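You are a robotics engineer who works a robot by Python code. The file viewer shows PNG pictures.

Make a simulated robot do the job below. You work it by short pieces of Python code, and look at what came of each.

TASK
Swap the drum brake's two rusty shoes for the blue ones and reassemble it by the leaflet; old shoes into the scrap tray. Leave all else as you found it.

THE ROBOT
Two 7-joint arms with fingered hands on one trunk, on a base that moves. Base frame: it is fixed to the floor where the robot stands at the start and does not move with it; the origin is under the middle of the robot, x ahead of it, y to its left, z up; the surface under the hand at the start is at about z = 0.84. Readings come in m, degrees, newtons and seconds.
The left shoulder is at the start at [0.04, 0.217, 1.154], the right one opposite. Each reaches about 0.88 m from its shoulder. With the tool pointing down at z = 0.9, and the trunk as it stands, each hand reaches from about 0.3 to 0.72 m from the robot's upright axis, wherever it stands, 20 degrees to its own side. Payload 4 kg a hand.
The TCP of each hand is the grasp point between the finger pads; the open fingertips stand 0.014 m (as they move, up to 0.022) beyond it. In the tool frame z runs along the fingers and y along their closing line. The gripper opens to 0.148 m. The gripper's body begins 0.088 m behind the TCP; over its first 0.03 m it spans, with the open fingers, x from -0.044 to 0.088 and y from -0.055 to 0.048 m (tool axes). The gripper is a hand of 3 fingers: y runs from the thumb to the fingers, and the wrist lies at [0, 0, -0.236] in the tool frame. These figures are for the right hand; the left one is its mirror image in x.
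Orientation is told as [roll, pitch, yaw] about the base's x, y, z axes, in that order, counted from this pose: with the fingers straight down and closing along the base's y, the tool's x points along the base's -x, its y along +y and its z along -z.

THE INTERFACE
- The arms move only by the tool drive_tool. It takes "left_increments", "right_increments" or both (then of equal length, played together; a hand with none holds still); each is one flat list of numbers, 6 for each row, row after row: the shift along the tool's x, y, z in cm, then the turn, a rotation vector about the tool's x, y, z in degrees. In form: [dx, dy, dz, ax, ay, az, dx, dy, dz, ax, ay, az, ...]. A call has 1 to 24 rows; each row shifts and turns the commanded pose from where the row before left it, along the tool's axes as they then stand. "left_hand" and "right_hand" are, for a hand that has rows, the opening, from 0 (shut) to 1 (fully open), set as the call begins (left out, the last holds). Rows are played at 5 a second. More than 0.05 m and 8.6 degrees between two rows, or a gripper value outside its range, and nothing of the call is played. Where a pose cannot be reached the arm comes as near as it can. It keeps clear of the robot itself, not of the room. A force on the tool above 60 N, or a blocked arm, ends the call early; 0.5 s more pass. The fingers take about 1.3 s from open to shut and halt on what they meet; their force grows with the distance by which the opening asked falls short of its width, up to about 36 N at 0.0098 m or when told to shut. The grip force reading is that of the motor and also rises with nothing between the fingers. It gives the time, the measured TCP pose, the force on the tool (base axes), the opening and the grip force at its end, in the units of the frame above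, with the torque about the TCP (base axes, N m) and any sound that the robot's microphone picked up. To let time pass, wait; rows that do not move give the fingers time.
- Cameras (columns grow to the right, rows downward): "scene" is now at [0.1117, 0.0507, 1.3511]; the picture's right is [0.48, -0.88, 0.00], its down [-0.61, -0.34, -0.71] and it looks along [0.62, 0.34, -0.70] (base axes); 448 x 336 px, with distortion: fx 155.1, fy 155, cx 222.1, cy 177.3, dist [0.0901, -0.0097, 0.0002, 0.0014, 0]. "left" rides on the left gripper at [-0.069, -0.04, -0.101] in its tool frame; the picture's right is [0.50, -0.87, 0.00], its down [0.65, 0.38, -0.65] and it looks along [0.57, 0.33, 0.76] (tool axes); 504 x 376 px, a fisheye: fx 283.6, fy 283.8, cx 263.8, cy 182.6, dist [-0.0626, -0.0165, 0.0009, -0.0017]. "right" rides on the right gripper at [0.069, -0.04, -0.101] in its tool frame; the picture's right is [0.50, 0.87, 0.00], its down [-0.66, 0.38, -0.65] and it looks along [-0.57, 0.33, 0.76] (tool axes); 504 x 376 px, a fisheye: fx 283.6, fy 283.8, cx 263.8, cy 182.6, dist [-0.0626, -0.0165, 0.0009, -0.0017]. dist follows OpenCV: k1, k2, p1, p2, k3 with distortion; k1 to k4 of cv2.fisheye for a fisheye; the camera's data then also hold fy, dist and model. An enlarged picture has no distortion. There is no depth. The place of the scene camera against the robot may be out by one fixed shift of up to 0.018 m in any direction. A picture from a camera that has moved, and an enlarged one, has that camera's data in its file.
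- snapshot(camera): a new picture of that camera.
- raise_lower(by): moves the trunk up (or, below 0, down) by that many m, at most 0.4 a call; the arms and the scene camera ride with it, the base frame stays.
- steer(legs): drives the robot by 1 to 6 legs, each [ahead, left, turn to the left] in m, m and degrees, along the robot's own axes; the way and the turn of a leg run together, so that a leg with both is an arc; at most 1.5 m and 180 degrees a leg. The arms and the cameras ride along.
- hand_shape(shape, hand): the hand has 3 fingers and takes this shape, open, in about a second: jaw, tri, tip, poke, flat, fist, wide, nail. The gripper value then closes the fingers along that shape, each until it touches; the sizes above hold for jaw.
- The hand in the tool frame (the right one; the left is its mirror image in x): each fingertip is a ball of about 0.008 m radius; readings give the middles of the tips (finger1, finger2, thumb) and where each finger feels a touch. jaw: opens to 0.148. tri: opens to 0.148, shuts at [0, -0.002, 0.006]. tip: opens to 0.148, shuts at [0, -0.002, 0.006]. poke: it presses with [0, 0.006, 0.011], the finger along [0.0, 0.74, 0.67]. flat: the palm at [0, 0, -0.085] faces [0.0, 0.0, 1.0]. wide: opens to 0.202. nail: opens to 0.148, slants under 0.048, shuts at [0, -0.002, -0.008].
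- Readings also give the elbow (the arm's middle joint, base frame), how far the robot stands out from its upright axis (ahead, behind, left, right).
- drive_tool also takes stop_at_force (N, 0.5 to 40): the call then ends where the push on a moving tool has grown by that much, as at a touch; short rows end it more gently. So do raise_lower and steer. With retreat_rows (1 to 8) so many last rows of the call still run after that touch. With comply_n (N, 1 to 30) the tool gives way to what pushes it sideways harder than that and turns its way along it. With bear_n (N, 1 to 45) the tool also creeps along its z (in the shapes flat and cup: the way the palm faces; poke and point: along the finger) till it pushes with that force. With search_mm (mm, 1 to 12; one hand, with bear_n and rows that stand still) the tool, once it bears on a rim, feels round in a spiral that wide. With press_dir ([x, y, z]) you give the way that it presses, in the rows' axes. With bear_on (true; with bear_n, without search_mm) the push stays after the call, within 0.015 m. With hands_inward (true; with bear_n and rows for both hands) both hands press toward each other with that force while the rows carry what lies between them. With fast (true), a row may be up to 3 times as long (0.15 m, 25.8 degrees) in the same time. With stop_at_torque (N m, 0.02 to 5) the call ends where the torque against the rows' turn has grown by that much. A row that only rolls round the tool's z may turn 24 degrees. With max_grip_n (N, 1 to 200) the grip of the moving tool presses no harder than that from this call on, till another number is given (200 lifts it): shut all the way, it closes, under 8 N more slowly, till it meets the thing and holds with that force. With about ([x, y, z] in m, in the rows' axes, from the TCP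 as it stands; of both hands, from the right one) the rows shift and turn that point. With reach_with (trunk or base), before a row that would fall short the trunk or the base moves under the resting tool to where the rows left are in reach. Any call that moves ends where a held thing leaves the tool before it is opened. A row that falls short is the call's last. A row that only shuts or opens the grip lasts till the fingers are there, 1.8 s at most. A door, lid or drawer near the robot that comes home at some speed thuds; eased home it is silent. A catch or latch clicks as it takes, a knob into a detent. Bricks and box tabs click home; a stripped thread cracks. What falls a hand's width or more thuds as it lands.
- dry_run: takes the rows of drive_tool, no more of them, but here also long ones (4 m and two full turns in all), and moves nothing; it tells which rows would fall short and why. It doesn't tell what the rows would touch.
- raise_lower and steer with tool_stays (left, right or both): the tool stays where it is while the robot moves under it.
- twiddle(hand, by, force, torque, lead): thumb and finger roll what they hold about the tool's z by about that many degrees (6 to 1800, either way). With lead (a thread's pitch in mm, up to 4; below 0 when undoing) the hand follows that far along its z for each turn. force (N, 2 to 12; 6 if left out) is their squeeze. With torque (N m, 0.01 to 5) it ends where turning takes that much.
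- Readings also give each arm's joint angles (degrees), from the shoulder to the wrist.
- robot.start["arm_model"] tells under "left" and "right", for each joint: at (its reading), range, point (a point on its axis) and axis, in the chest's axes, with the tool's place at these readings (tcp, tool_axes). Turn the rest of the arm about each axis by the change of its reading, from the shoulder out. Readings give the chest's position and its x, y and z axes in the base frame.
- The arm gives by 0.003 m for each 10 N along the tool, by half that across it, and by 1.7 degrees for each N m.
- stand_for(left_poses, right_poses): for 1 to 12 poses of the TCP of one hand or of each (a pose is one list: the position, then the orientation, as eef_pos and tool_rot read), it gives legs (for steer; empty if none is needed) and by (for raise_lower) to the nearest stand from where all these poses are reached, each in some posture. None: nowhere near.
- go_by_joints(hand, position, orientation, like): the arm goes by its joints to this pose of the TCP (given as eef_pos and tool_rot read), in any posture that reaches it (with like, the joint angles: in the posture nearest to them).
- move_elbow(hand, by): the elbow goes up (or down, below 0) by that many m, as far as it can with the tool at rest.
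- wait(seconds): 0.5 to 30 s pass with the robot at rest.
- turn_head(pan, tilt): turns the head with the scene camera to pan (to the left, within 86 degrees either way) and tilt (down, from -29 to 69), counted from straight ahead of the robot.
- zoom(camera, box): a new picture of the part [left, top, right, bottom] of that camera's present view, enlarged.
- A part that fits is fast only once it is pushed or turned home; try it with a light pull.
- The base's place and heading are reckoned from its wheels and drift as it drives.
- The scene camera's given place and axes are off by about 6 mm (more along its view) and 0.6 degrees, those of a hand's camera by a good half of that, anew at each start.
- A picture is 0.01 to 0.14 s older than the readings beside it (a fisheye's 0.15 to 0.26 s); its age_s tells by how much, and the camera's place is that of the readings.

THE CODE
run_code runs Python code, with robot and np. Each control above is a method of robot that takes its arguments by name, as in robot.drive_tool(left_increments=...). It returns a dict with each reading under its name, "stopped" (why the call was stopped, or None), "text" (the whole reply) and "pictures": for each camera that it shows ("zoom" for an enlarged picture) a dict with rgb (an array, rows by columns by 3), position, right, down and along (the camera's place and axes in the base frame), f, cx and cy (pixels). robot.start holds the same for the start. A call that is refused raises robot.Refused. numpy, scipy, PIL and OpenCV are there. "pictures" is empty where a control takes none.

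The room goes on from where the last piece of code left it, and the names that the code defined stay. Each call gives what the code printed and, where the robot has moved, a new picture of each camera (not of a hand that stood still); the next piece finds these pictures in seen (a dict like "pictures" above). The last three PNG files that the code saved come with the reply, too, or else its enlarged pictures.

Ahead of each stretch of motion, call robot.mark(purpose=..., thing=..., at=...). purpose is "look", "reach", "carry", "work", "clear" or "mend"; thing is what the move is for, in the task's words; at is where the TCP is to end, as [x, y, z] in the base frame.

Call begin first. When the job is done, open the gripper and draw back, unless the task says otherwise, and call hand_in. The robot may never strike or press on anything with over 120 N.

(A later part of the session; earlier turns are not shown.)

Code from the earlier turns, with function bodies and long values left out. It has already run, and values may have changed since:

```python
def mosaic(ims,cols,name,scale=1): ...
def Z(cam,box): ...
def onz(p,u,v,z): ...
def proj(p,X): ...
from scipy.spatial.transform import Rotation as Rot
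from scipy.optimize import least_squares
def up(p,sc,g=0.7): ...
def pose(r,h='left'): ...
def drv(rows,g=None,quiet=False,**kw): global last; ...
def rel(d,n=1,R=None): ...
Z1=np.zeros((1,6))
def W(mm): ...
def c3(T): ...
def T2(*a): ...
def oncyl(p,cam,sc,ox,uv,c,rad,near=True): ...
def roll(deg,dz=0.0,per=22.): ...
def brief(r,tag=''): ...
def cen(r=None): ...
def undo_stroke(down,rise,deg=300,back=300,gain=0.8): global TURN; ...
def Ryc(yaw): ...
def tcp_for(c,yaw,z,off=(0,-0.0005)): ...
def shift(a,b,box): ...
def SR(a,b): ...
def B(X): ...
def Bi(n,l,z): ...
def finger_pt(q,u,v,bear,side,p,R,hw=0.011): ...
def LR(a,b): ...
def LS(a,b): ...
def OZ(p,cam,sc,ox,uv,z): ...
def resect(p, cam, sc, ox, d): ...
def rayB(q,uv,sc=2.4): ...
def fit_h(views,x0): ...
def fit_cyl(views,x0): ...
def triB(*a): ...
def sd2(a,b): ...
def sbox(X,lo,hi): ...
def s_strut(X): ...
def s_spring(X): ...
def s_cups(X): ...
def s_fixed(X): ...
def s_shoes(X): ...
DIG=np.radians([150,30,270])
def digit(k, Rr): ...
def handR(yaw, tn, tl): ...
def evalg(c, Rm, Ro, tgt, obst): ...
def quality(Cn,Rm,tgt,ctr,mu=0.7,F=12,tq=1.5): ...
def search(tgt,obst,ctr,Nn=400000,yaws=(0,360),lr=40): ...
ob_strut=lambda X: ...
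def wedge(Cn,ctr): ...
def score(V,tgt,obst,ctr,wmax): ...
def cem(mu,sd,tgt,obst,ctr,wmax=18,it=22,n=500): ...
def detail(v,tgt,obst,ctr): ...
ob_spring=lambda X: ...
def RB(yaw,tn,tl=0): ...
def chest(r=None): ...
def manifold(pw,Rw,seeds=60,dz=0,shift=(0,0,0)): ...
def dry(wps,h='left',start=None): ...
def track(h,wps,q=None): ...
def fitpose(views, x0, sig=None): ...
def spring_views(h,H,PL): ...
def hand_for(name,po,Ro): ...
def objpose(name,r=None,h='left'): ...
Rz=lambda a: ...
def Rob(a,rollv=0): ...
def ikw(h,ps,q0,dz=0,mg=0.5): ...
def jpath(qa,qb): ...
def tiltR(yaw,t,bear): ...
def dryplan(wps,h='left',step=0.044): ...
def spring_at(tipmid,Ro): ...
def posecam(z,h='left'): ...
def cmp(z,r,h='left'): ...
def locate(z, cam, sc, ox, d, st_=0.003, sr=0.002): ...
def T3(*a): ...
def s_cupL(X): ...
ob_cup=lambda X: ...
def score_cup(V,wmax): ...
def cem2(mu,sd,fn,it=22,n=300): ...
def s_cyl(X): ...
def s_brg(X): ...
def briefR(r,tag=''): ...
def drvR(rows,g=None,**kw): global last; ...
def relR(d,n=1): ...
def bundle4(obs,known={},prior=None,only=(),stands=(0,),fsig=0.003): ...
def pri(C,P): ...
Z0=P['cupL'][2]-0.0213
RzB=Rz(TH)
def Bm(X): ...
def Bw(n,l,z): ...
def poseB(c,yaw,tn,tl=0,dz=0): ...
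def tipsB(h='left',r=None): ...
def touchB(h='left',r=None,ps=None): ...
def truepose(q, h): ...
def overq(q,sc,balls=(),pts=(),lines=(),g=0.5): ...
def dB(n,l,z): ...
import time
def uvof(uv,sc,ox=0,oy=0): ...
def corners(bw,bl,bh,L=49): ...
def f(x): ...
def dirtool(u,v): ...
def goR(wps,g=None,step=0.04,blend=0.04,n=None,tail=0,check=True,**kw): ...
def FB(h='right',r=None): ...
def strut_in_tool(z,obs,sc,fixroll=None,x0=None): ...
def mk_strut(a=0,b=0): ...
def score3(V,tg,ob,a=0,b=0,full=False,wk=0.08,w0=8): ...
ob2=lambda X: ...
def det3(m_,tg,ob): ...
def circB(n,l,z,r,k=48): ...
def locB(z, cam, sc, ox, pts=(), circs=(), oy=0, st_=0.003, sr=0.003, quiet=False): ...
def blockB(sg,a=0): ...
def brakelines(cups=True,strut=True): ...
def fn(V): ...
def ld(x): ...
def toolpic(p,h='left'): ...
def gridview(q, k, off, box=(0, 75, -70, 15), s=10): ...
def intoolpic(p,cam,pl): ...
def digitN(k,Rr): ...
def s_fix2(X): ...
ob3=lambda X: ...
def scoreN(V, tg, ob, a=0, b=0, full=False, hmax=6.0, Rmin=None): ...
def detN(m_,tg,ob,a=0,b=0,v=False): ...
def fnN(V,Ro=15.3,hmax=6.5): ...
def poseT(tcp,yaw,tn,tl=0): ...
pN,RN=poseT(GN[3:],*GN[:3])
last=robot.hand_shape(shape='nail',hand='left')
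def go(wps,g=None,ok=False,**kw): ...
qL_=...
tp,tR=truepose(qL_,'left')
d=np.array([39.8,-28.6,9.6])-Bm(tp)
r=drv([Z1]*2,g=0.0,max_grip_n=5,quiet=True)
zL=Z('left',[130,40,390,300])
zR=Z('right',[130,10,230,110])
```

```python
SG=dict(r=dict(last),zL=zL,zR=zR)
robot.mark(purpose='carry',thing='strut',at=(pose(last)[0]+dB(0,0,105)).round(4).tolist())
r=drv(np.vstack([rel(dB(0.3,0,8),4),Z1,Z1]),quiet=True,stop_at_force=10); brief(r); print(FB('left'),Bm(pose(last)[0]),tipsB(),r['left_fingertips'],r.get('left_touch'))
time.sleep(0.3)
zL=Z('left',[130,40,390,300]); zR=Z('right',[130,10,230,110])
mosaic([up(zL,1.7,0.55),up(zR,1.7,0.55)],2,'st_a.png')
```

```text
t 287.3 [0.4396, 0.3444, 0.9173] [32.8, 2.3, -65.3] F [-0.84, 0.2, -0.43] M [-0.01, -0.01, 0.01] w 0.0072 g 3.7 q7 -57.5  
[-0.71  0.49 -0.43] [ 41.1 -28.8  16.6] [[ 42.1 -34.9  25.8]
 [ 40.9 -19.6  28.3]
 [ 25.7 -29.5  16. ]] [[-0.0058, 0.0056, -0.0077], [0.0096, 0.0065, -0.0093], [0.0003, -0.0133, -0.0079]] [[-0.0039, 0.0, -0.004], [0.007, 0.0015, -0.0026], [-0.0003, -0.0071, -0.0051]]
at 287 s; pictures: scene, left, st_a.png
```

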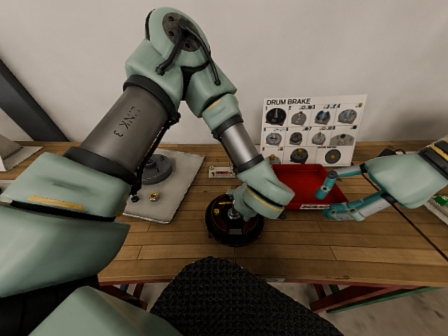

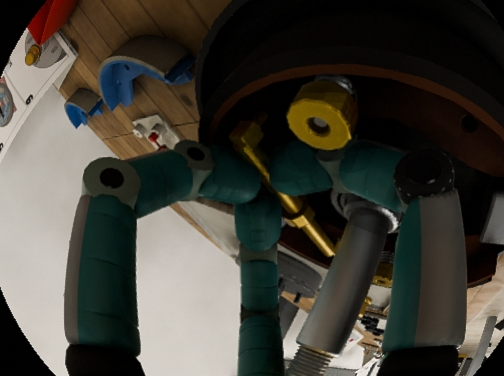

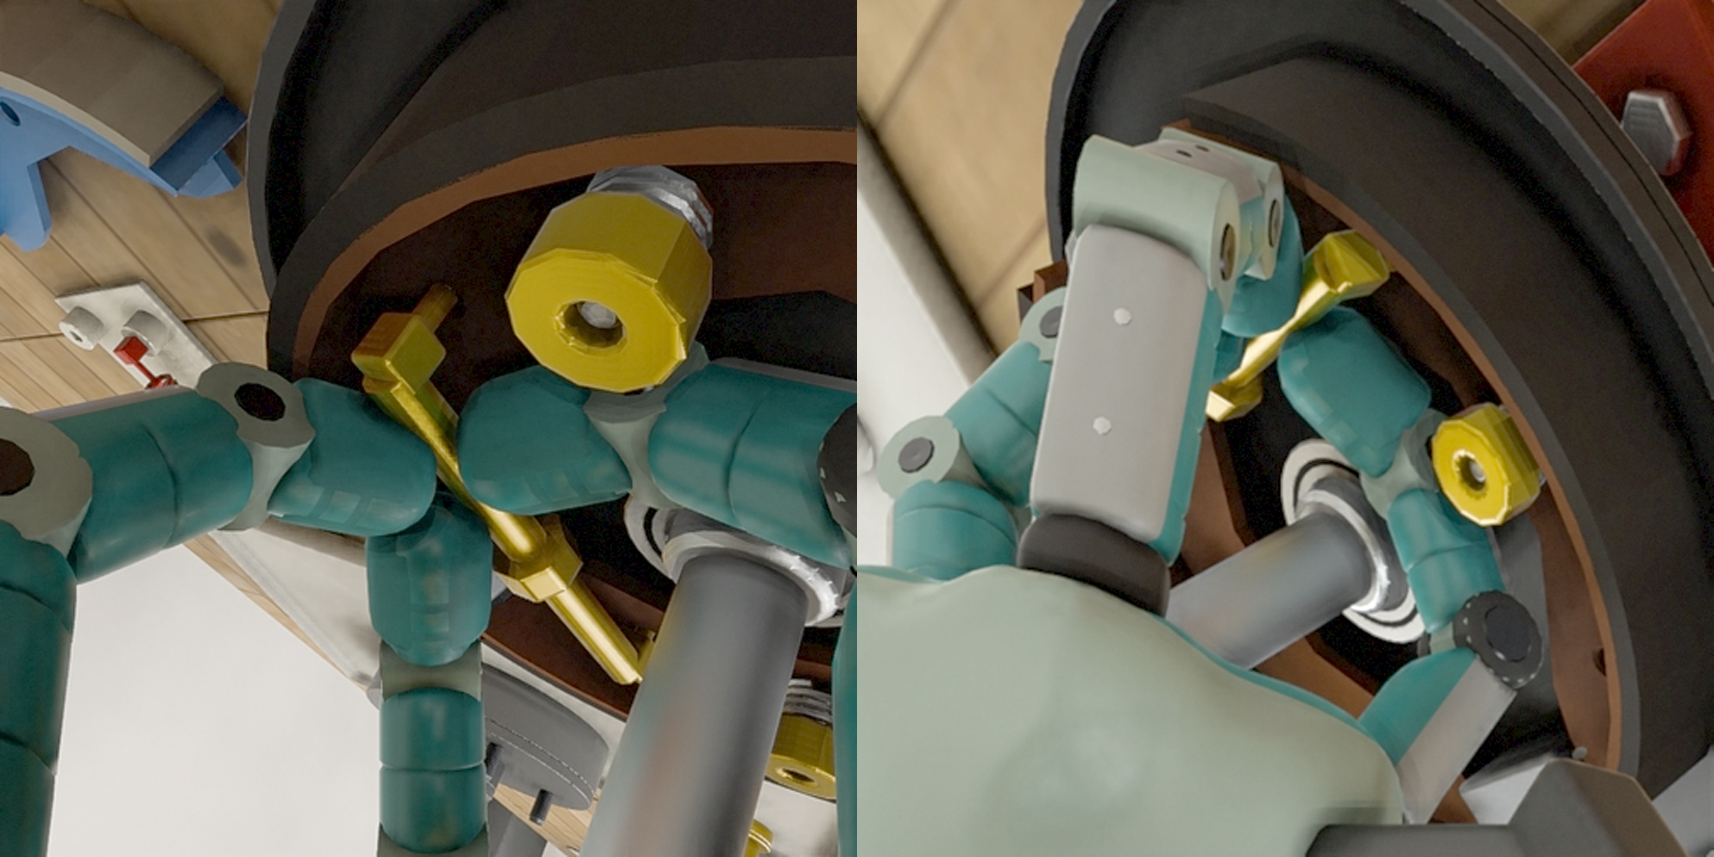

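```python
a=Z('left',[305,230,355,280]); b=Z('left',[235,150,315,230]); c=Z('scene',[215,195,255,225]); d=Z('right',[160,30,200,70])
mosaic([up(x,1.5,0.55) for x in (a,b,c,d)],2,'st_b.png')
```

```text
at 287 s; pictures: st_b.png
```

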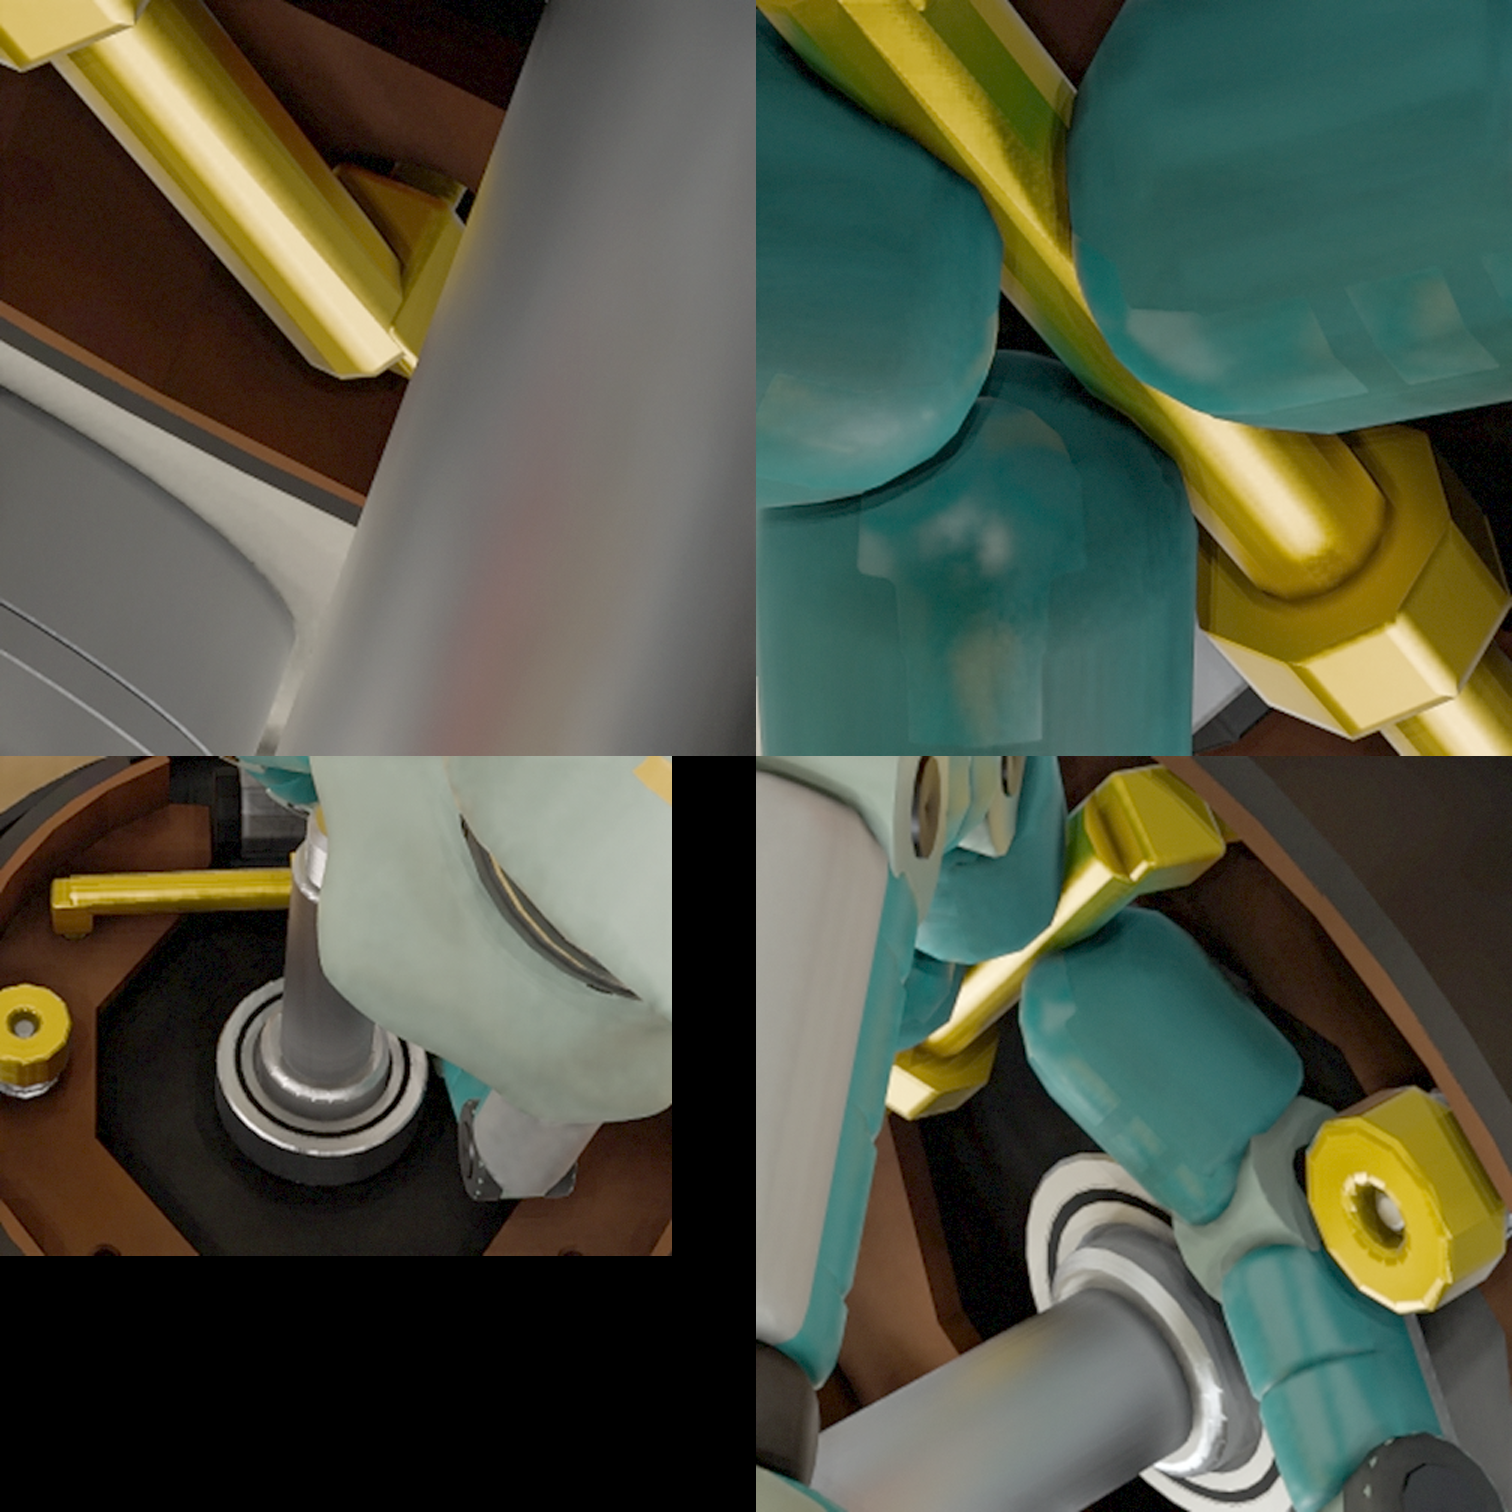

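```python
r=drv(np.vstack([rel(dB(0.5,0,10),4),Z1]),quiet=True,stop_at_force=5); brief(r); print(FB('left'),Bm(pose(last)[0]),tipsB(),r['left_fingertips'],r.get('left_touch'))
time.sleep(0.3)
zL=Z('left',[130,40,390,300]); c2=Z('scene',[210,190,250,220])
mosaic([up(zL,1.7,0.55),up(c2,1.9,0.55)],2,'st_c.png')
```

```text
t 288.7 [0.4404, 0.346, 0.9272] [32.8, 2.3, -65.3] F [-0.7, 0.6, -1.6] M [-0.02, -0.01, -0.01] w 0.0067 g 3.0 q7 -58.6  
[-0.44  0.81 -1.6 ] [ 42.4 -27.5  26.5] [[ 43.  -33.2  36.7]
 [ 41.8 -17.5  37.3]
 [ 27.  -28.2  25.9]] [[-0.0053, 0.0058, -0.0087], [0.0105, 0.0057, -0.0087], [0.0003, -0.0133, -0.0079]] [[-0.0025, 0.0003, -0.0025], None, [0.0024, -0.0077, -0.0021]]
at 289 s; pictures: scene, left, st_c.png
```

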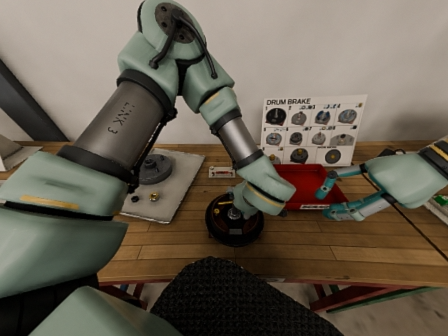

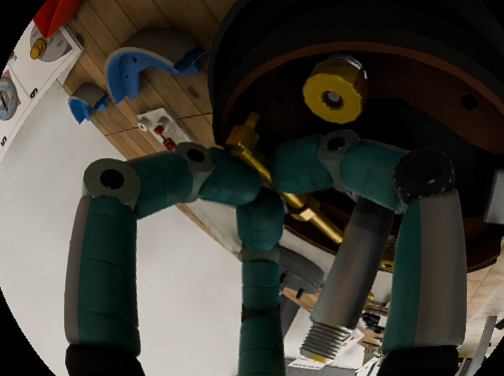

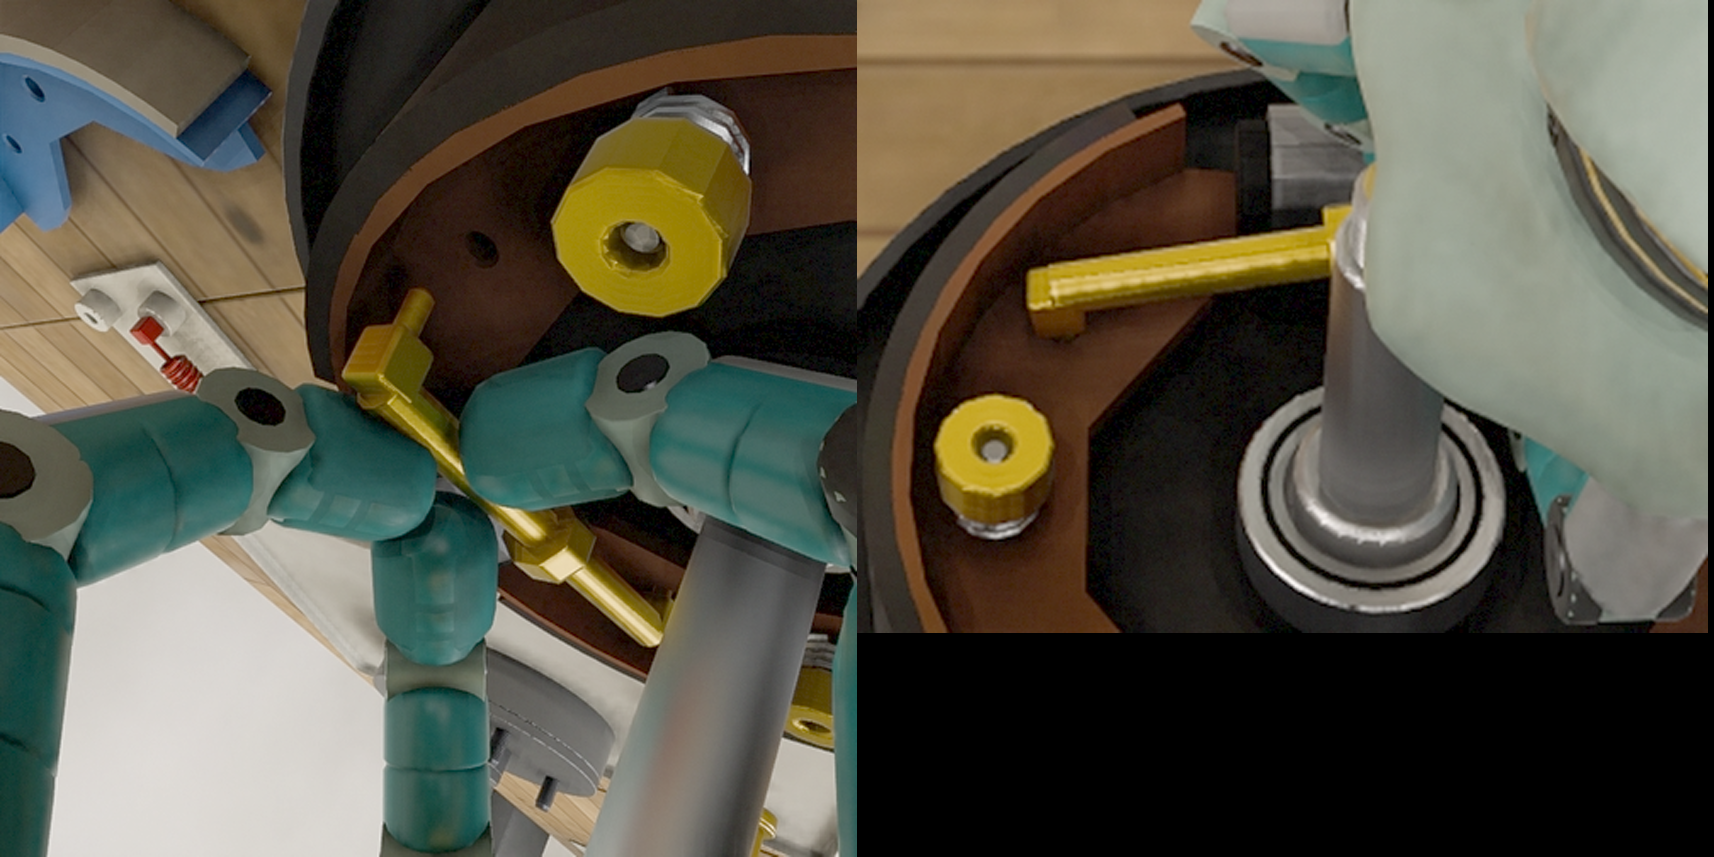

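```python
qL_=locB(zL,'left',1.7,0,circs=[((0,-58,21.3,9.1),[(552,222),(567,186),(604,168),(653,172),(697,200),(723,243),(722,287),(690,314),(637,315),(588,295),(559,260)])],pts=[((0,-58,19.5),(642,238))])
tp,tR=truepose(qL_,'left'); print('TCP',Bm(tp),'reading',Bm(pose(last)[0]))
print('hole',Bm(onz(qL_,*uvof((482,248),1.7),Z0+0.0027)))
qS_=locB(c2,'scene',1.9,857,circs=[((0,58,21.3,9.1),[(935,448),(950,410),(990,394),(1035,408),(1054,445),(1038,480),(995,491),(952,478)]),((0,0,8.1,20.7),[(1238,500),(1255,440),(1300,395),(1470,415),(1504,500),(1470,575),(1375,612),(1270,570)])])
print('far block',Bm(onz(qS_,*uvof((1045,288),1.9,857),Z0+0.012)))
def fitstrut(views,x0):
    def f(x):
        p1=Bw(*x[:3]); R1_=RzB@Rot.from_rotvec(x[3:]).as_matrix()
        return np.concatenate([(proj(q,p1+R1_@np.array(X)/1000)[0]-uv)*w for q,X,uv,w in views])
    s=least_squares(f,x0); return s.x,np.round(s.fun,1)
U=lambda uv:uvof(uv,1.7)
V_=[(qL_,(3.6,-52.6,8.1),U((341,374)),1),(qL_,(-3.6,-52.6,8.1),U((384,373)),1),(qL_,(-3.6,-52.6,0),U((403,324)),1),(qL_,(3.6,-52.6,0),U((365,325)),1),(qL_,(-3.6,-45.4,0),U((435,356)),1),(qL_,(0,-49,-9),U((423,294)),.5),
    (qL_,(0,46,12.3),U((652,641)),1),(qS_,(0,46,12),uvof((1052,280),1.9,857),1),(qS_,(-3.6,52.6,0),uvof((1035,338),1.9,857),1)]
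x,res=fitstrut(V_,[35,0,12,-0.2,0,0]); print(x[:3].round(1),np.degrees(x[3:]).round(1),res)
Rs_=Rot.from_rotvec(x[3:]).as_matrix()
for nm,X in dict(Rtip=(0,-49,-9),Ltip=(0,49,-9),Lblk=(0,49,0),rod=(0,-28,8.3)).items(): print(nm,(x[:3]+Rs_@X).round(1))
```

```text
cam shift (brake mm) [-0.3 -1.1 -0. ] rot [-0.04 -0.07 -0.08] res [-0.9  0.1  0.7 -1.6 -1.4 -0.2  2.   2.  -1.7 -1.8  0.9  0.6  1. ]
TCP [ 41.3 -29.   27.3] reading [ 42.4 -27.5  26.5]
hole [ 34.4 -48.6   2.7]
   cam shift (brake mm) [-2.2 -0.3  2.2] rot [ 0.04 -0.09 -0.18] res [ 0.2 -0.3  0.4  1.1  0.3 -0.4  2.5  1.3 -0.3  2.3  1.1 -1.8  1.1  1.2 -0.9 -2. ]
far block [35.4 50.9 12. ]
[38.1  1.6 11.9] [-9.6 -2.6  4.1] [ 3.5  1.  -1.4 -1.3 -0.6 -0.4  1.4  3.  -1.4 -1.4 -0.8 -0.1 -3.   0.6  2.8 -0.9 -1.7  2.9]
Rtip [ 41.8 -48.   11.3]
Ltip [35.3 48.3 -5.2]
Lblk [34.8 49.8  3.6]
rod [ 39.5 -24.5  24.8]
at 289 s; pictures: none, as the robot has not moved
```

```python
def strutframe(nR,zR=9.0,nL=34.5,zL=0.3):
    A=np.array([nR,-49,2.7+zR]); B_=np.array([nL,49,2.7+zL]); y=(B_-A)/np.linalg.norm(B_-A); x=np.cross(y,[0,0,1]); x/=np.linalg.norm(x)
    return (A+B_)/2,np.stack([x,y,np.cross(x,y)],1)
def mk_tg(o,Rs):
    def tg(X):
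        Y=(X-o)@Rs; n,l,z=Y[...,0],np.abs(Y[...,1]),Y[...,2]; r=np.hypot(n,z-8.3); Y=np.stack([n,l,z],-1)
        return np.minimum(np.minimum(sd2(r-4,l-49),sd2(r-6.5,l-4.5)),sbox(Y,[-3.6,45.4,0],[3.6,52.6,8.1]))
    return tg
def digitJ(k,Rr):
    Rr=np.asarray(Rr,float); pts,rad=digit(k,Rr); c_,s_=np.cos(DIG[k]),np.sin(DIG[k]); o=0*Rr
    nl_=[np.stack([(Rr+0.5)*c_-lt*s_,(Rr+0.5)*s_+lt*c_,14.6+o],-1)[...,None,:] for lt in (4,-4)]
    return np.concatenate([pts[...,:1,:]]+nl_+[pts[...,1:,:]],-2),np.concatenate([[8,1,1],[9,9.8,10,10,10,11,10.5,10.5]])
def scoreG(V,dg,fr,ob,full=False,hmax=4.0,wl=0.03,marg=2.0,cap=3):
    o,Rs=fr; tg=mk_tg(o,Rs)
    Rm=handR(V[:,0],V[:,1],V[:,2]); p=V[:,3:6]; Ro=V[:,6]; Nn=len(V)
    cl=np.full(Nn,99.); tc=cl.copy(); c2=cl.copy(); Rc=np.zeros((Nn,3)); H=np.zeros((Nn,3)); Lc=np.zeros((Nn,3)); side=np.zeros((Nn,3))
    def Wd(pts): return p[:,None]+np.einsum('nij,nkj->nki',Rm,pts)
    zs=Rm[:,:,2]@Rs; zc=zs[:,[0,2]]; zc/=np.linalg.norm(zc,axis=1,keepdims=True)
    for k in range(3):
        pts,rad=dg(k,Ro); X=Wd(pts); cl=np.minimum(cl,(ob(X)-rad).min(1)); tc=np.minimum(tc,(tg(X)-rad).min(1))
        e=Rm@np.array([np.cos(DIG[k]),np.sin(DIG[k]),0]); dr=np.linspace(0,1,31)[None]*(Ro[:,None]-7.5)
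        Y=X[:,None,:3]-dr[...,None,None]*e[:,None,None]; s=(tg(Y)-[6,0.7,0.7]).min(-1); hit=s<0; i=hit.argmax(1)
        Rc[:,k]=np.where(hit.any(1),Ro-dr[np.arange(Nn),i],np.nan); r_=np.nan_to_num(Rc[:,k],nan=8)
        pts,rad=dg(k,r_); X=Wd(pts); c2=np.minimum(c2,(ob(X)-rad).min(1)); B_=(X[:,0]-o)@Rs
        dv=np.stack([-B_[:,0],8.3-B_[:,2]],-1); H[:,k]=(dv*zc).sum(1); Lc[:,k]=B_[:,1]; side[:,k]=np.sign(dv[:,0]*zc[:,1]-dv[:,1]*zc[:,0])
    top=np.einsum('nji,nj->ni',Rm,np.array([0,0,85.])-p); cl=np.minimum(cl,sd2(np.hypot(top[:,0],top[:,1])-50,top[:,2]+85)-4)
    inside=np.minimum(Lc[:,2]-Lc[:,:2].min(1),Lc[:,:2].max(1)-Lc[:,2]); sp=np.nan_to_num(np.nanmax(Rc,1)-np.nanmin(Rc,1),nan=9)
    m=np.minimum(np.minimum(cl,tc+1),c2)
    s=np.minimum(m,cap)-1.0*np.maximum(H.max(1)-hmax,0)-0.3*np.maximum(sp-2,0)-0.3*np.maximum(7-inside,0)-4*np.isnan(Rc).sum(1)-0.01*np.hypot(V[:,1],V[:,2])-3*(side[:,0]!=side[:,1])-3*(side[:,0]==side[:,2])-wl*np.abs(Lc[:,2])-0.5*np.maximum(np.nan_to_num(Rc,nan=0).max(1)+marg-Ro,0)
    return (s,cl,tc,c2,H,Rc,Lc) if full else (s,)
def detG(m_,dg,fr,ob,v=False,**kw):
    s_,cl,tc,c2,H,Rc,Lc=scoreG(m_[None],dg,fr,ob,full=True,**kw); print(m_.round(1),'s %.1f open %.1f tgt %.1f shut %.1f'%(s_[0],cl[0],tc[0],c2[0]),'H',H[0].round(1),'Rc',Rc[0].round(1),'l',Lc[0].round(0))
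    if v:
        Rm=handR(*m_[:3]); tg=mk_tg(*fr)
        for k in range(3):
            for nm,r_ in (('open',m_[6]),('shut',Rc[0][k])):
                pts,rad=dg(k,r_); X=m_[3:6]+pts@Rm.T
                print('   d',k,nm,X[0].round(0),'fix',(s_fix2(X)-rad).round(1),'shoe',(s_shoes(X)-rad).min().round(1),'cup',(s_cups(X)-rad).min().round(1),'tg',(tg(X)-rad).min().round(1))
t0=time.time()
for nR in (28,41):
    fr=strutframe(nR); print('nR',nR)
    for mu in ([-88,25,0,36,-26,16,16],[-90,20,0,36,-14,16,16],[90,25,0,33,-4,13,17],[90,5,0,33,-26,16,16]):
        m_=cem2(mu,[8,8,8,3,4,2,1],lambda V:scoreG(V,digitN,fr,ob3,hmax=4.5),it=22,n=220); detG(m_,digitN,fr,ob3,hmax=4.5)
print(time.time()-t0)
```

```text
nR 28
[-88.5  25.4  -0.7  34.6 -32.   15.5  20.6] s 1.7 open 3.0 tgt 2.0 shut 4.6 H [2.6 4.5 3.4] Rc [11.  11.4 12.8] l [-42. -23. -34.]
[-88.4  25.4  -0.6  34.6 -32.   15.5  20.6] s 1.7 open 3.0 tgt 2.0 shut 4.6 H [2.6 4.5 3.4] Rc [11.  11.4 12.7] l [-42. -23. -34.]
[84.2 22.1 -4.7 30.9 -2.  11.  17.2] s -0.7 open -0.4 tgt -1.3 shut -0.3 H [4.5 3.9 4.2] Rc [15.  13.  13.7] l [ 11. -13.  -3.]
[ 79.8  -5.2  -0.2  25.8 -23.3  13.1  15.1] s -2.5 open -1.4 tgt -1.7 shut -1.4 H [4.5 2.9 3.5] Rc [13.1 10.3 12.8] l [-13. -33. -26.]
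nR 41
[-84.2  34.4   6.3  45.3 -28.   16.5  19.6] s -0.2 open 1.7 tgt 1.0 shut 1.7 H [2.3 5.1 3.9] Rc [12.7 10.7 12.7] l [-41. -21. -30.]
[-84.4  34.5   6.4  45.3 -28.1  16.5  19.5] s -0.1 open 1.8 tgt 0.9 shut 1.8 H [2.3 5.1 3.9] Rc [12.7 10.7 12.7] l [-42. -22. -30.]
[97.4 34.5 -2.1 38.7 -0.2 11.3 17.5] s -1.9 open -1.6 tgt -1.2 shut -1.6 H [4.5 4.5 4.5] Rc [13.8 15.2 13.2] l [ 11. -14.  -0.]
[ 88.6   1.1  -5.   36.3 -28.9  14.2  15.2] s -1.7 open -0.4 tgt -1.4 shut -0.4 H [4.6 4.6 4.6] Rc [12.9 10.1 12.1] l [-18. -38. -30.]
6.785773038864136
at 289 s; pictures: none, as the robot has not moved
```

```python
for nR in (24,27):
  fr=strutframe(nR); print('nR',nR)
  for hm,wl in ((2.0,0.05),(2.0,0.2),(4.0,0.25)):
    kw=dict(hmax=hm,wl=wl,cap=1.5)
    m_=cem2([-88,25,0,34,-28,15,18],[8,8,8,3,4,2,1],lambda V:scoreG(V,digitN,fr,ob3,**kw),it=25,n=220); detG(m_,digitN,fr,ob3,**kw)
  kw=dict(hmax=-1,wl=0.15,cap=1.5)
  m_=cem2([-88,25,0,28,-20,24,18],[8,8,8,3,4,2,1],lambda V:scoreG(V,digitJ,fr,ob3,**kw),it=25,n=220); print('jaw',end=' '); detG(m_,digitJ,fr,ob3,**kw)
```

```text
nR 24
[-89.9  26.1  -0.8  32.6 -31.9  12.9  19.4] s -0.4 open 1.5 tgt 0.5 shut 2.1 H [-0.4  2.   0.5] Rc [11.5 13.4 13.4] l [-42. -21. -33.]
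[-94.2  16.9  -2.1  32.  -30.8  12.4  16.1] s -5.3 open 1.1 tgt 0.1 shut 1.8 H [0.4 2.  1.2] Rc [11.8 11.8 13.8] l [-41. -21. -31.]
[-93.2  12.1   0.7  31.6 -25.   13.   16.1] s -5.4 open 1.3 tgt 0.3 shut 2.3 H [1.7 4.  2.8] Rc [11.2 11.2 13.2] l [-36. -16. -26.]
jaw [-96.7  16.5   4.7  29.  -27.8  21.9  16.2] s -2.7 open 1.5 tgt 0.5 shut 3.5 H [-4.9 -1.2 -2.9] Rc [11.  11.3 13. ] l [-37. -18. -27.]
nR 27
[-88.1  29.5   1.   35.6 -31.   13.2  19.4] s -0.4 open 1.5 tgt 0.8 shut 1.5 H [-0.8  2.   0.4] Rc [11.5 13.  13.4] l [-42. -21. -33.]
[-88.5  29.5   0.9  35.5 -31.3  13.2  18.8] s -5.4 open 1.5 tgt 0.5 shut 1.5 H [-0.8  2.   0.4] Rc [11.6 13.1 13.5] l [-42. -21. -33.]
[-91.   14.2   1.9  34.  -24.3  13.   15.6] s -5.6 open 1.0 tgt 0.0 shut 1.7 H [1.3 4.  2.6] Rc [11.5 11.3 13.2] l [-35. -16. -26.]
jaw [-92.6  32.1   5.4  30.1 -29.5  22.7  16.2] s -3.2 open 1.5 tgt 0.5 shut 2.0 H [-5.  -1.  -2.8] Rc [11.  11.3 13. ] l [-39. -20. -29.]
at 289 s; pictures: none, as the robot has not moved
```

```python
def clearN(v,Rs3,dg=digitN,show=True,obs=None):
    Rm=handR(*v[:3]); out=[]
    for k in range(3):
        pts,rad=dg(k,Rs3[k]); X=np.array(v[3:6])+pts@Rm.T
        out.append([float((f(X)-rad).min().round(1)) for f in (obs or (s_fix2,s_shoes,s_cups))]+[int((s_fix2(X)-rad).argmin())])
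    top=(np.array([0,0,85.])-v[3:6])@Rm
    if show: print(np.round(v,1),out,'top in tool',top.round(0))
    return out
clearN([-87,32.7,4.3,39.3,-28.9,11.0],[9,14.5,13.3])
for v in ([-87,29,4.3,28,-29,20.3],[-90,29,4.3,28,-29,20.3],[-93,29,4.3,28,-29,20.3],[-90,29,0,28,-29,20.3]): clearN(v,[8,12,13.3])
fr=strutframe(26)
for ini in ([-92,14,1,33,-25,13,16],):
  for hm in (3,4):
    kw=dict(hmax=hm,wl=0.2,cap=1.5,marg=3)
    m_=cem2(ini,[4,4,4,2,3,2,1],lambda V:scoreG(V,digitN,fr,ob3,**kw),it=25,n=220); detG(m_,digitN,fr,ob3,v=(hm==3),**kw)
```

```text
[-87.   32.7   4.3  39.3 -28.9  11. ] [[11.1, 1.2, 25.2, 2], [-0.6, 11.3, 40.1, 11], [0.5, 1.4, 7.6, 6]] top in tool [ 35.   8. -81.]
[-87.   29.    4.3  28.  -29.   20.3] [[20.5, 12.5, 17.8, 2], [0.5, 21.3, 32.1, 11], [4.6, 10.4, 7.9, 5]] top in tool [ 34.   8. -68.]
[-90.   29.    4.3  28.  -29.   20.3] [[20.7, 12.1, 17.0, 2], [1.8, 21.4, 32.2, 11], [3.7, 11.3, 9.3, 5]] top in tool [ 34.   6. -68.]
[-93.   29.    4.3  28.  -29.   20.3] [[20.8, 11.7, 16.2, 2], [3.2, 21.5, 32.3, 11], [2.9, 12.2, 10.8, 5]] top in tool [ 34.   5. -68.]
[-90.   29.    0.   28.  -29.   20.3] [[20.7, 13.9, 17.6, 2], [1.4, 20.9, 32.8, 11], [3.4, 11.7, 9.8, 5]] top in tool [ 29.   7. -70.]
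[-92.2  18.3  -1.2  33.5 -30.   13.4  16.5] s -5.0 open 1.5 tgt 0.5 shut 2.4 H [1.2 3.  2.1] Rc [11.4 11.4 13.5] l [-41. -21. -31.]
   d 0 open [ 38. -44.  24.] fix [20.3 25.6 19.4 20.5 24.8 29.6 35.7 44.2 53.4 62.3 63.5 56.9] shoe 1.5 cup 23.1 tg 0.6
   d 0 shut [ 36. -40.  23.] fix [17.4 23.2 16.4 17.4 21.3 25.9 31.8 40.7 50.1 59.1 61.5 55.9] shoe 3.2 cup 22.0 tg -2.0
   d 1 open [ 39. -16.  24.] fix [ 4.   6.3 11.1  2.4  1.5  2.1  4.3 12.5 21.  29.3 24.6 17.4] shoe 13.5 cup 40.4 tg 0.5
   d 1 shut [ 37. -20.  23.] fix [ 6.9 10.2 14.5  5.1  3.   3.2  5.  12.2 20.  27.5 23.2 16.7] shoe 12.5 cup 35.4 tg -2.0
   d 2 open [ 15. -29.  16.] fix [ 6.8 12.1 18.3  5.2  2.3  1.5  2.6  9.2 16.9 23.3 22.8 21.9] shoe 8.0 cup 10.0 tg 0.7
   d 2 shut [ 18. -29.  17.] fix [ 8.5 14.2 20.1  6.9  3.6  2.4  3.1  9.  16.2 21.8 21.9 21.4] shoe 8.1 cup 10.1 tg -2.3
[-91.3  14.5   1.   33.2 -26.   13.3  16.5] s -4.3 open 1.4 tgt 0.4 shut 2.3 H [1.6 4.  2.7] Rc [11.4 11.4 13.2] l [-37. -17. -28.]
at 289 s; pictures: none, as the robot has not moved
```

```python
pL,RL=pose(last)
tgt=(pL+dB(-12.6,0.3,-5.0),RB(-92,29,3))
robot.mark(purpose='mend',thing='strut',at=tgt[0].round(4).tolist())
r=go([(pL+dB(-10,0.2,-1),RB(-91,29.8,3.3)),tgt],n=5,blend=0.003,tail=1,ok=True,stop_at_force=5); print(FB('left'),Bm(pose(last)[0]),r['left_fingertips'],r.get('left_touch'))
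time.sleep(0.3)
zL=Z('left',[130,40,390,300]); c2=Z('scene',[210,190,250,220])
mosaic([up(zL,1.7,0.55),up(c2,1.9,0.55)],2,'st_d.png')
```

```text
rows 6 err mm [ 0.1 -1.2  0.6] deg [0.27 0.02 0.01]
 t 290.1 [0.4286, 0.3406, 0.9228] [29.0, 4.1, -70.1] F [-0.2, -0.1, 0.8] M [0.0, -0.03, 0.02] w 0.007 g 3.5 q7 -63.3  
[-0.22 -0.02  0.8 ] [ 29.5 -28.4  22.1] [[-0.0066, 0.0059, -0.0082], [0.0102, 0.0067, -0.0095], [0.0003, -0.0133, -0.0079]] [[-0.0033, 0.0002, -0.0022], [0.0059, -0.0006, -0.0031], [0.0001, -0.008, -0.0033]]
at 290 s; pictures: scene, left, st_d.png
```

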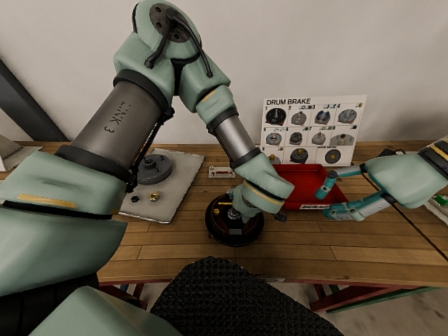

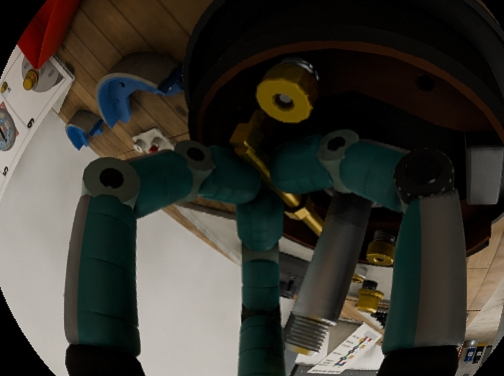

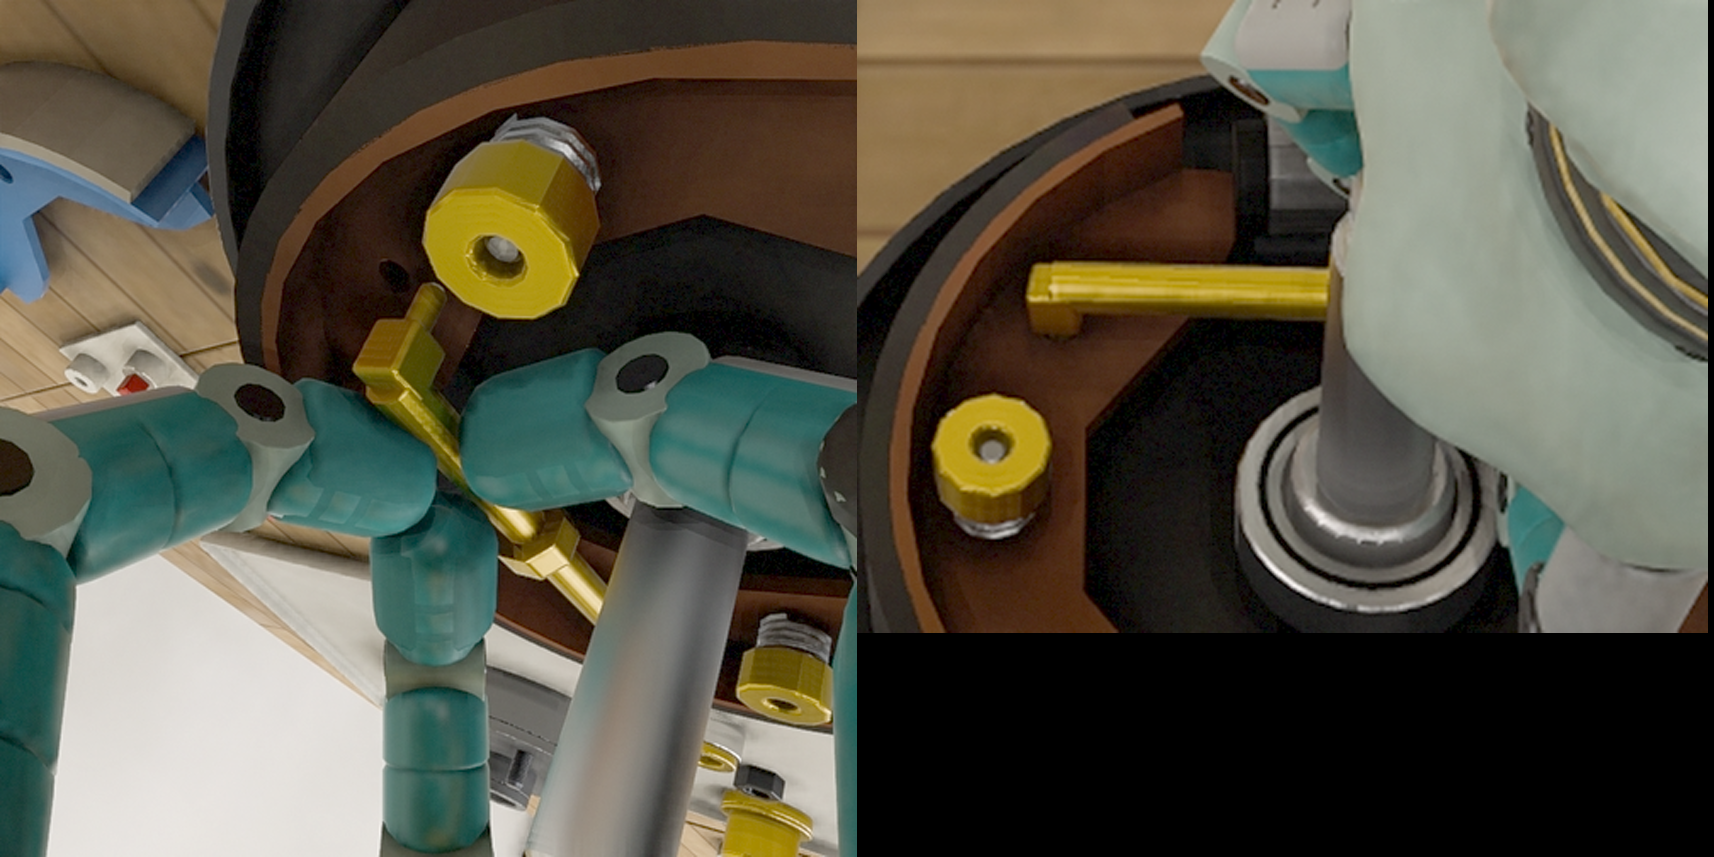

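```python
qL_=locB(zL,'left',1.7,0,circs=[((0,-58,21.3,9.1),[(422,240),(428,210),(455,190),(497,189),(541,209),(570,243),(579,280),(563,309),(523,320),(477,309),(440,278)]),((0,58,21.3,9.1),[(736,688),(770,684),(830,708),(805,725)])],pts=[((34.4,-48.6,2.7),(394,274))])
tp,tR=truepose(qL_,'left'); print('TCP',Bm(tp),'reading',Bm(pose(last)[0]))
qS_=locB(c2,'scene',1.9,857,circs=[((0,58,21.3,9.1),[(932,450),(947,412),(987,395),(1032,409),(1051,446),(1035,481),(992,492),(949,479)]),((0,0,8.1,20.7),[(1235,500),(1252,440),(1297,395),(1467,575),(1372,612),(1267,570)])])
V_=[(qL_,(3.6,-52.6,8.1),U((351,370)),1),(qL_,(-3.6,-52.6,8.1),U((395,367)),1),(qL_,(-3.6,-52.6,0),U((414,318)),1),(qL_,(3.6,-52.6,0),U((375,320)),1),(qL_,(-3.6,-45.4,0),U((446,352)),1),(qL_,(0,-49,-9),U((433,291)),.5),
    (qS_,(0,46,12),uvof((1052,277),1.9,857),1),(qS_,(-3.6,52.6,0),uvof((1031,335),1.9,857),1)]
x,res=fitstrut(V_,[30,0,10,-0.1,0,0]); print(x[:3].round(1),np.degrees(x[3:]).round(1),res)
Rs_=Rot.from_rotvec(x[3:]).as_matrix()
for nm,X in dict(Rtip=(0,-49,-9),Ltip=(0,49,-9),Lblk=(0,49,0),rod=(0,-28,8.3)).items(): print(nm,(x[:3]+Rs_@X).round(1))
print('rod in tool',[ (tR.T@(Bw(*(x[:3]+Rs_@[0,l,8.3]))-tp)*1000).round(1) for l in (-38,-30,-22)])
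```

```text
cam shift (brake mm) [-0.1 -1.3  0.6] rot [-0.03  0.11 -0.2 ] res [ 0.5  0.6  0.1 -0.4 -0.1  0.4  0.5  0.7 -0.6 -0.9  0.5  0.6  1.2 -0.8  0.   0.2 -0.9]
TCP [ 29.4 -28.6  23.9] reading [ 29.5 -28.4  22.1]
   cam shift (brake mm) [-2.7 -0.2  3. ] rot [ 0.06 -0.07 -0.2 ] res [ 0.  -0.1  0.3  1.   0.3 -0.4  2.5  1.3 -0.1  2.1  0.6  1.3 -0.5 -1.6]
[30.4  1.4  9.8] [-8.   1.5 -6.5] [ 2.4 -0.5 -0.3  0.3  0.7  0.5  0.5  1.5 -2.6 -0.9 -1.  -1.1  3.2 -1.2 -2.4  1.4]
Rtip [ 24.6 -48.    7.8]
Ltip [35.6 48.4 -6. ]
Lblk [35.9 49.6  2.9]
rod [ 27.6 -25.   21.9]
rod in tool [array([-6.3, -2.5, -1.3]), array([ 1.5, -2.7,  0.6]), array([ 9.3, -2.8,  2.4])]
at 290 s; pictures: none, as the robot has not moved
```

```python
r=drv(np.vstack([rel(dB(0.7,0,-4.8),3),Z1]),quiet=True,stop_at_force=3); brief(r); print(FB('left'),Bm(pose(last)[0]),r.get('left_touch'))
time.sleep(0.3); zA=Z('left',[130,40,390,300])
r=drv([Z1]*2,g=W(16),quiet=True); brief(r); print(FB('left'),Bm(pose(last)[0]),r['left_fingertips'],r.get('left_touch'))
time.sleep(0.3)
zL=Z('left',[130,40,390,300]); c2=Z('scene',[210,190,250,220])
mosaic([up(zL,1.7,0.55),up(c2,1.9,0.55)],2,'st_e.png')
```

```text
t 291.2 [0.429, 0.3404, 0.9199] [29.1, 4.0, -70.1] F [-0.1, -0.3, 1.6] M [0.03, -0.01, 0.02] w 0.0077 g 3.8 q7 -62.8  
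[-0.2  -0.24  1.6 ] [ 29.8 -28.7  19.2] [[-0.0027, 0.0008, -0.0031], [0.0076, 0.0001, -0.0022], [-0.0007, -0.0079, -0.0034]]
 t 292.5 [0.4293, 0.3414, 0.9197] [29.0, 4.1, -70.2] F [0.2, 0.07, 0.67] M [0.03, 0.04, -0.02] w 0.017 g 0.0 q7 -62.9  
[ 0.21 -0.01  0.67] [ 30.4 -27.9  19. ] [[-0.0142, 0.0079, -0.0074], [0.0138, 0.0076, -0.0073], [0.0003, -0.0174, -0.0091]] None
at 293 s; pictures: scene, left, st_e.png
```

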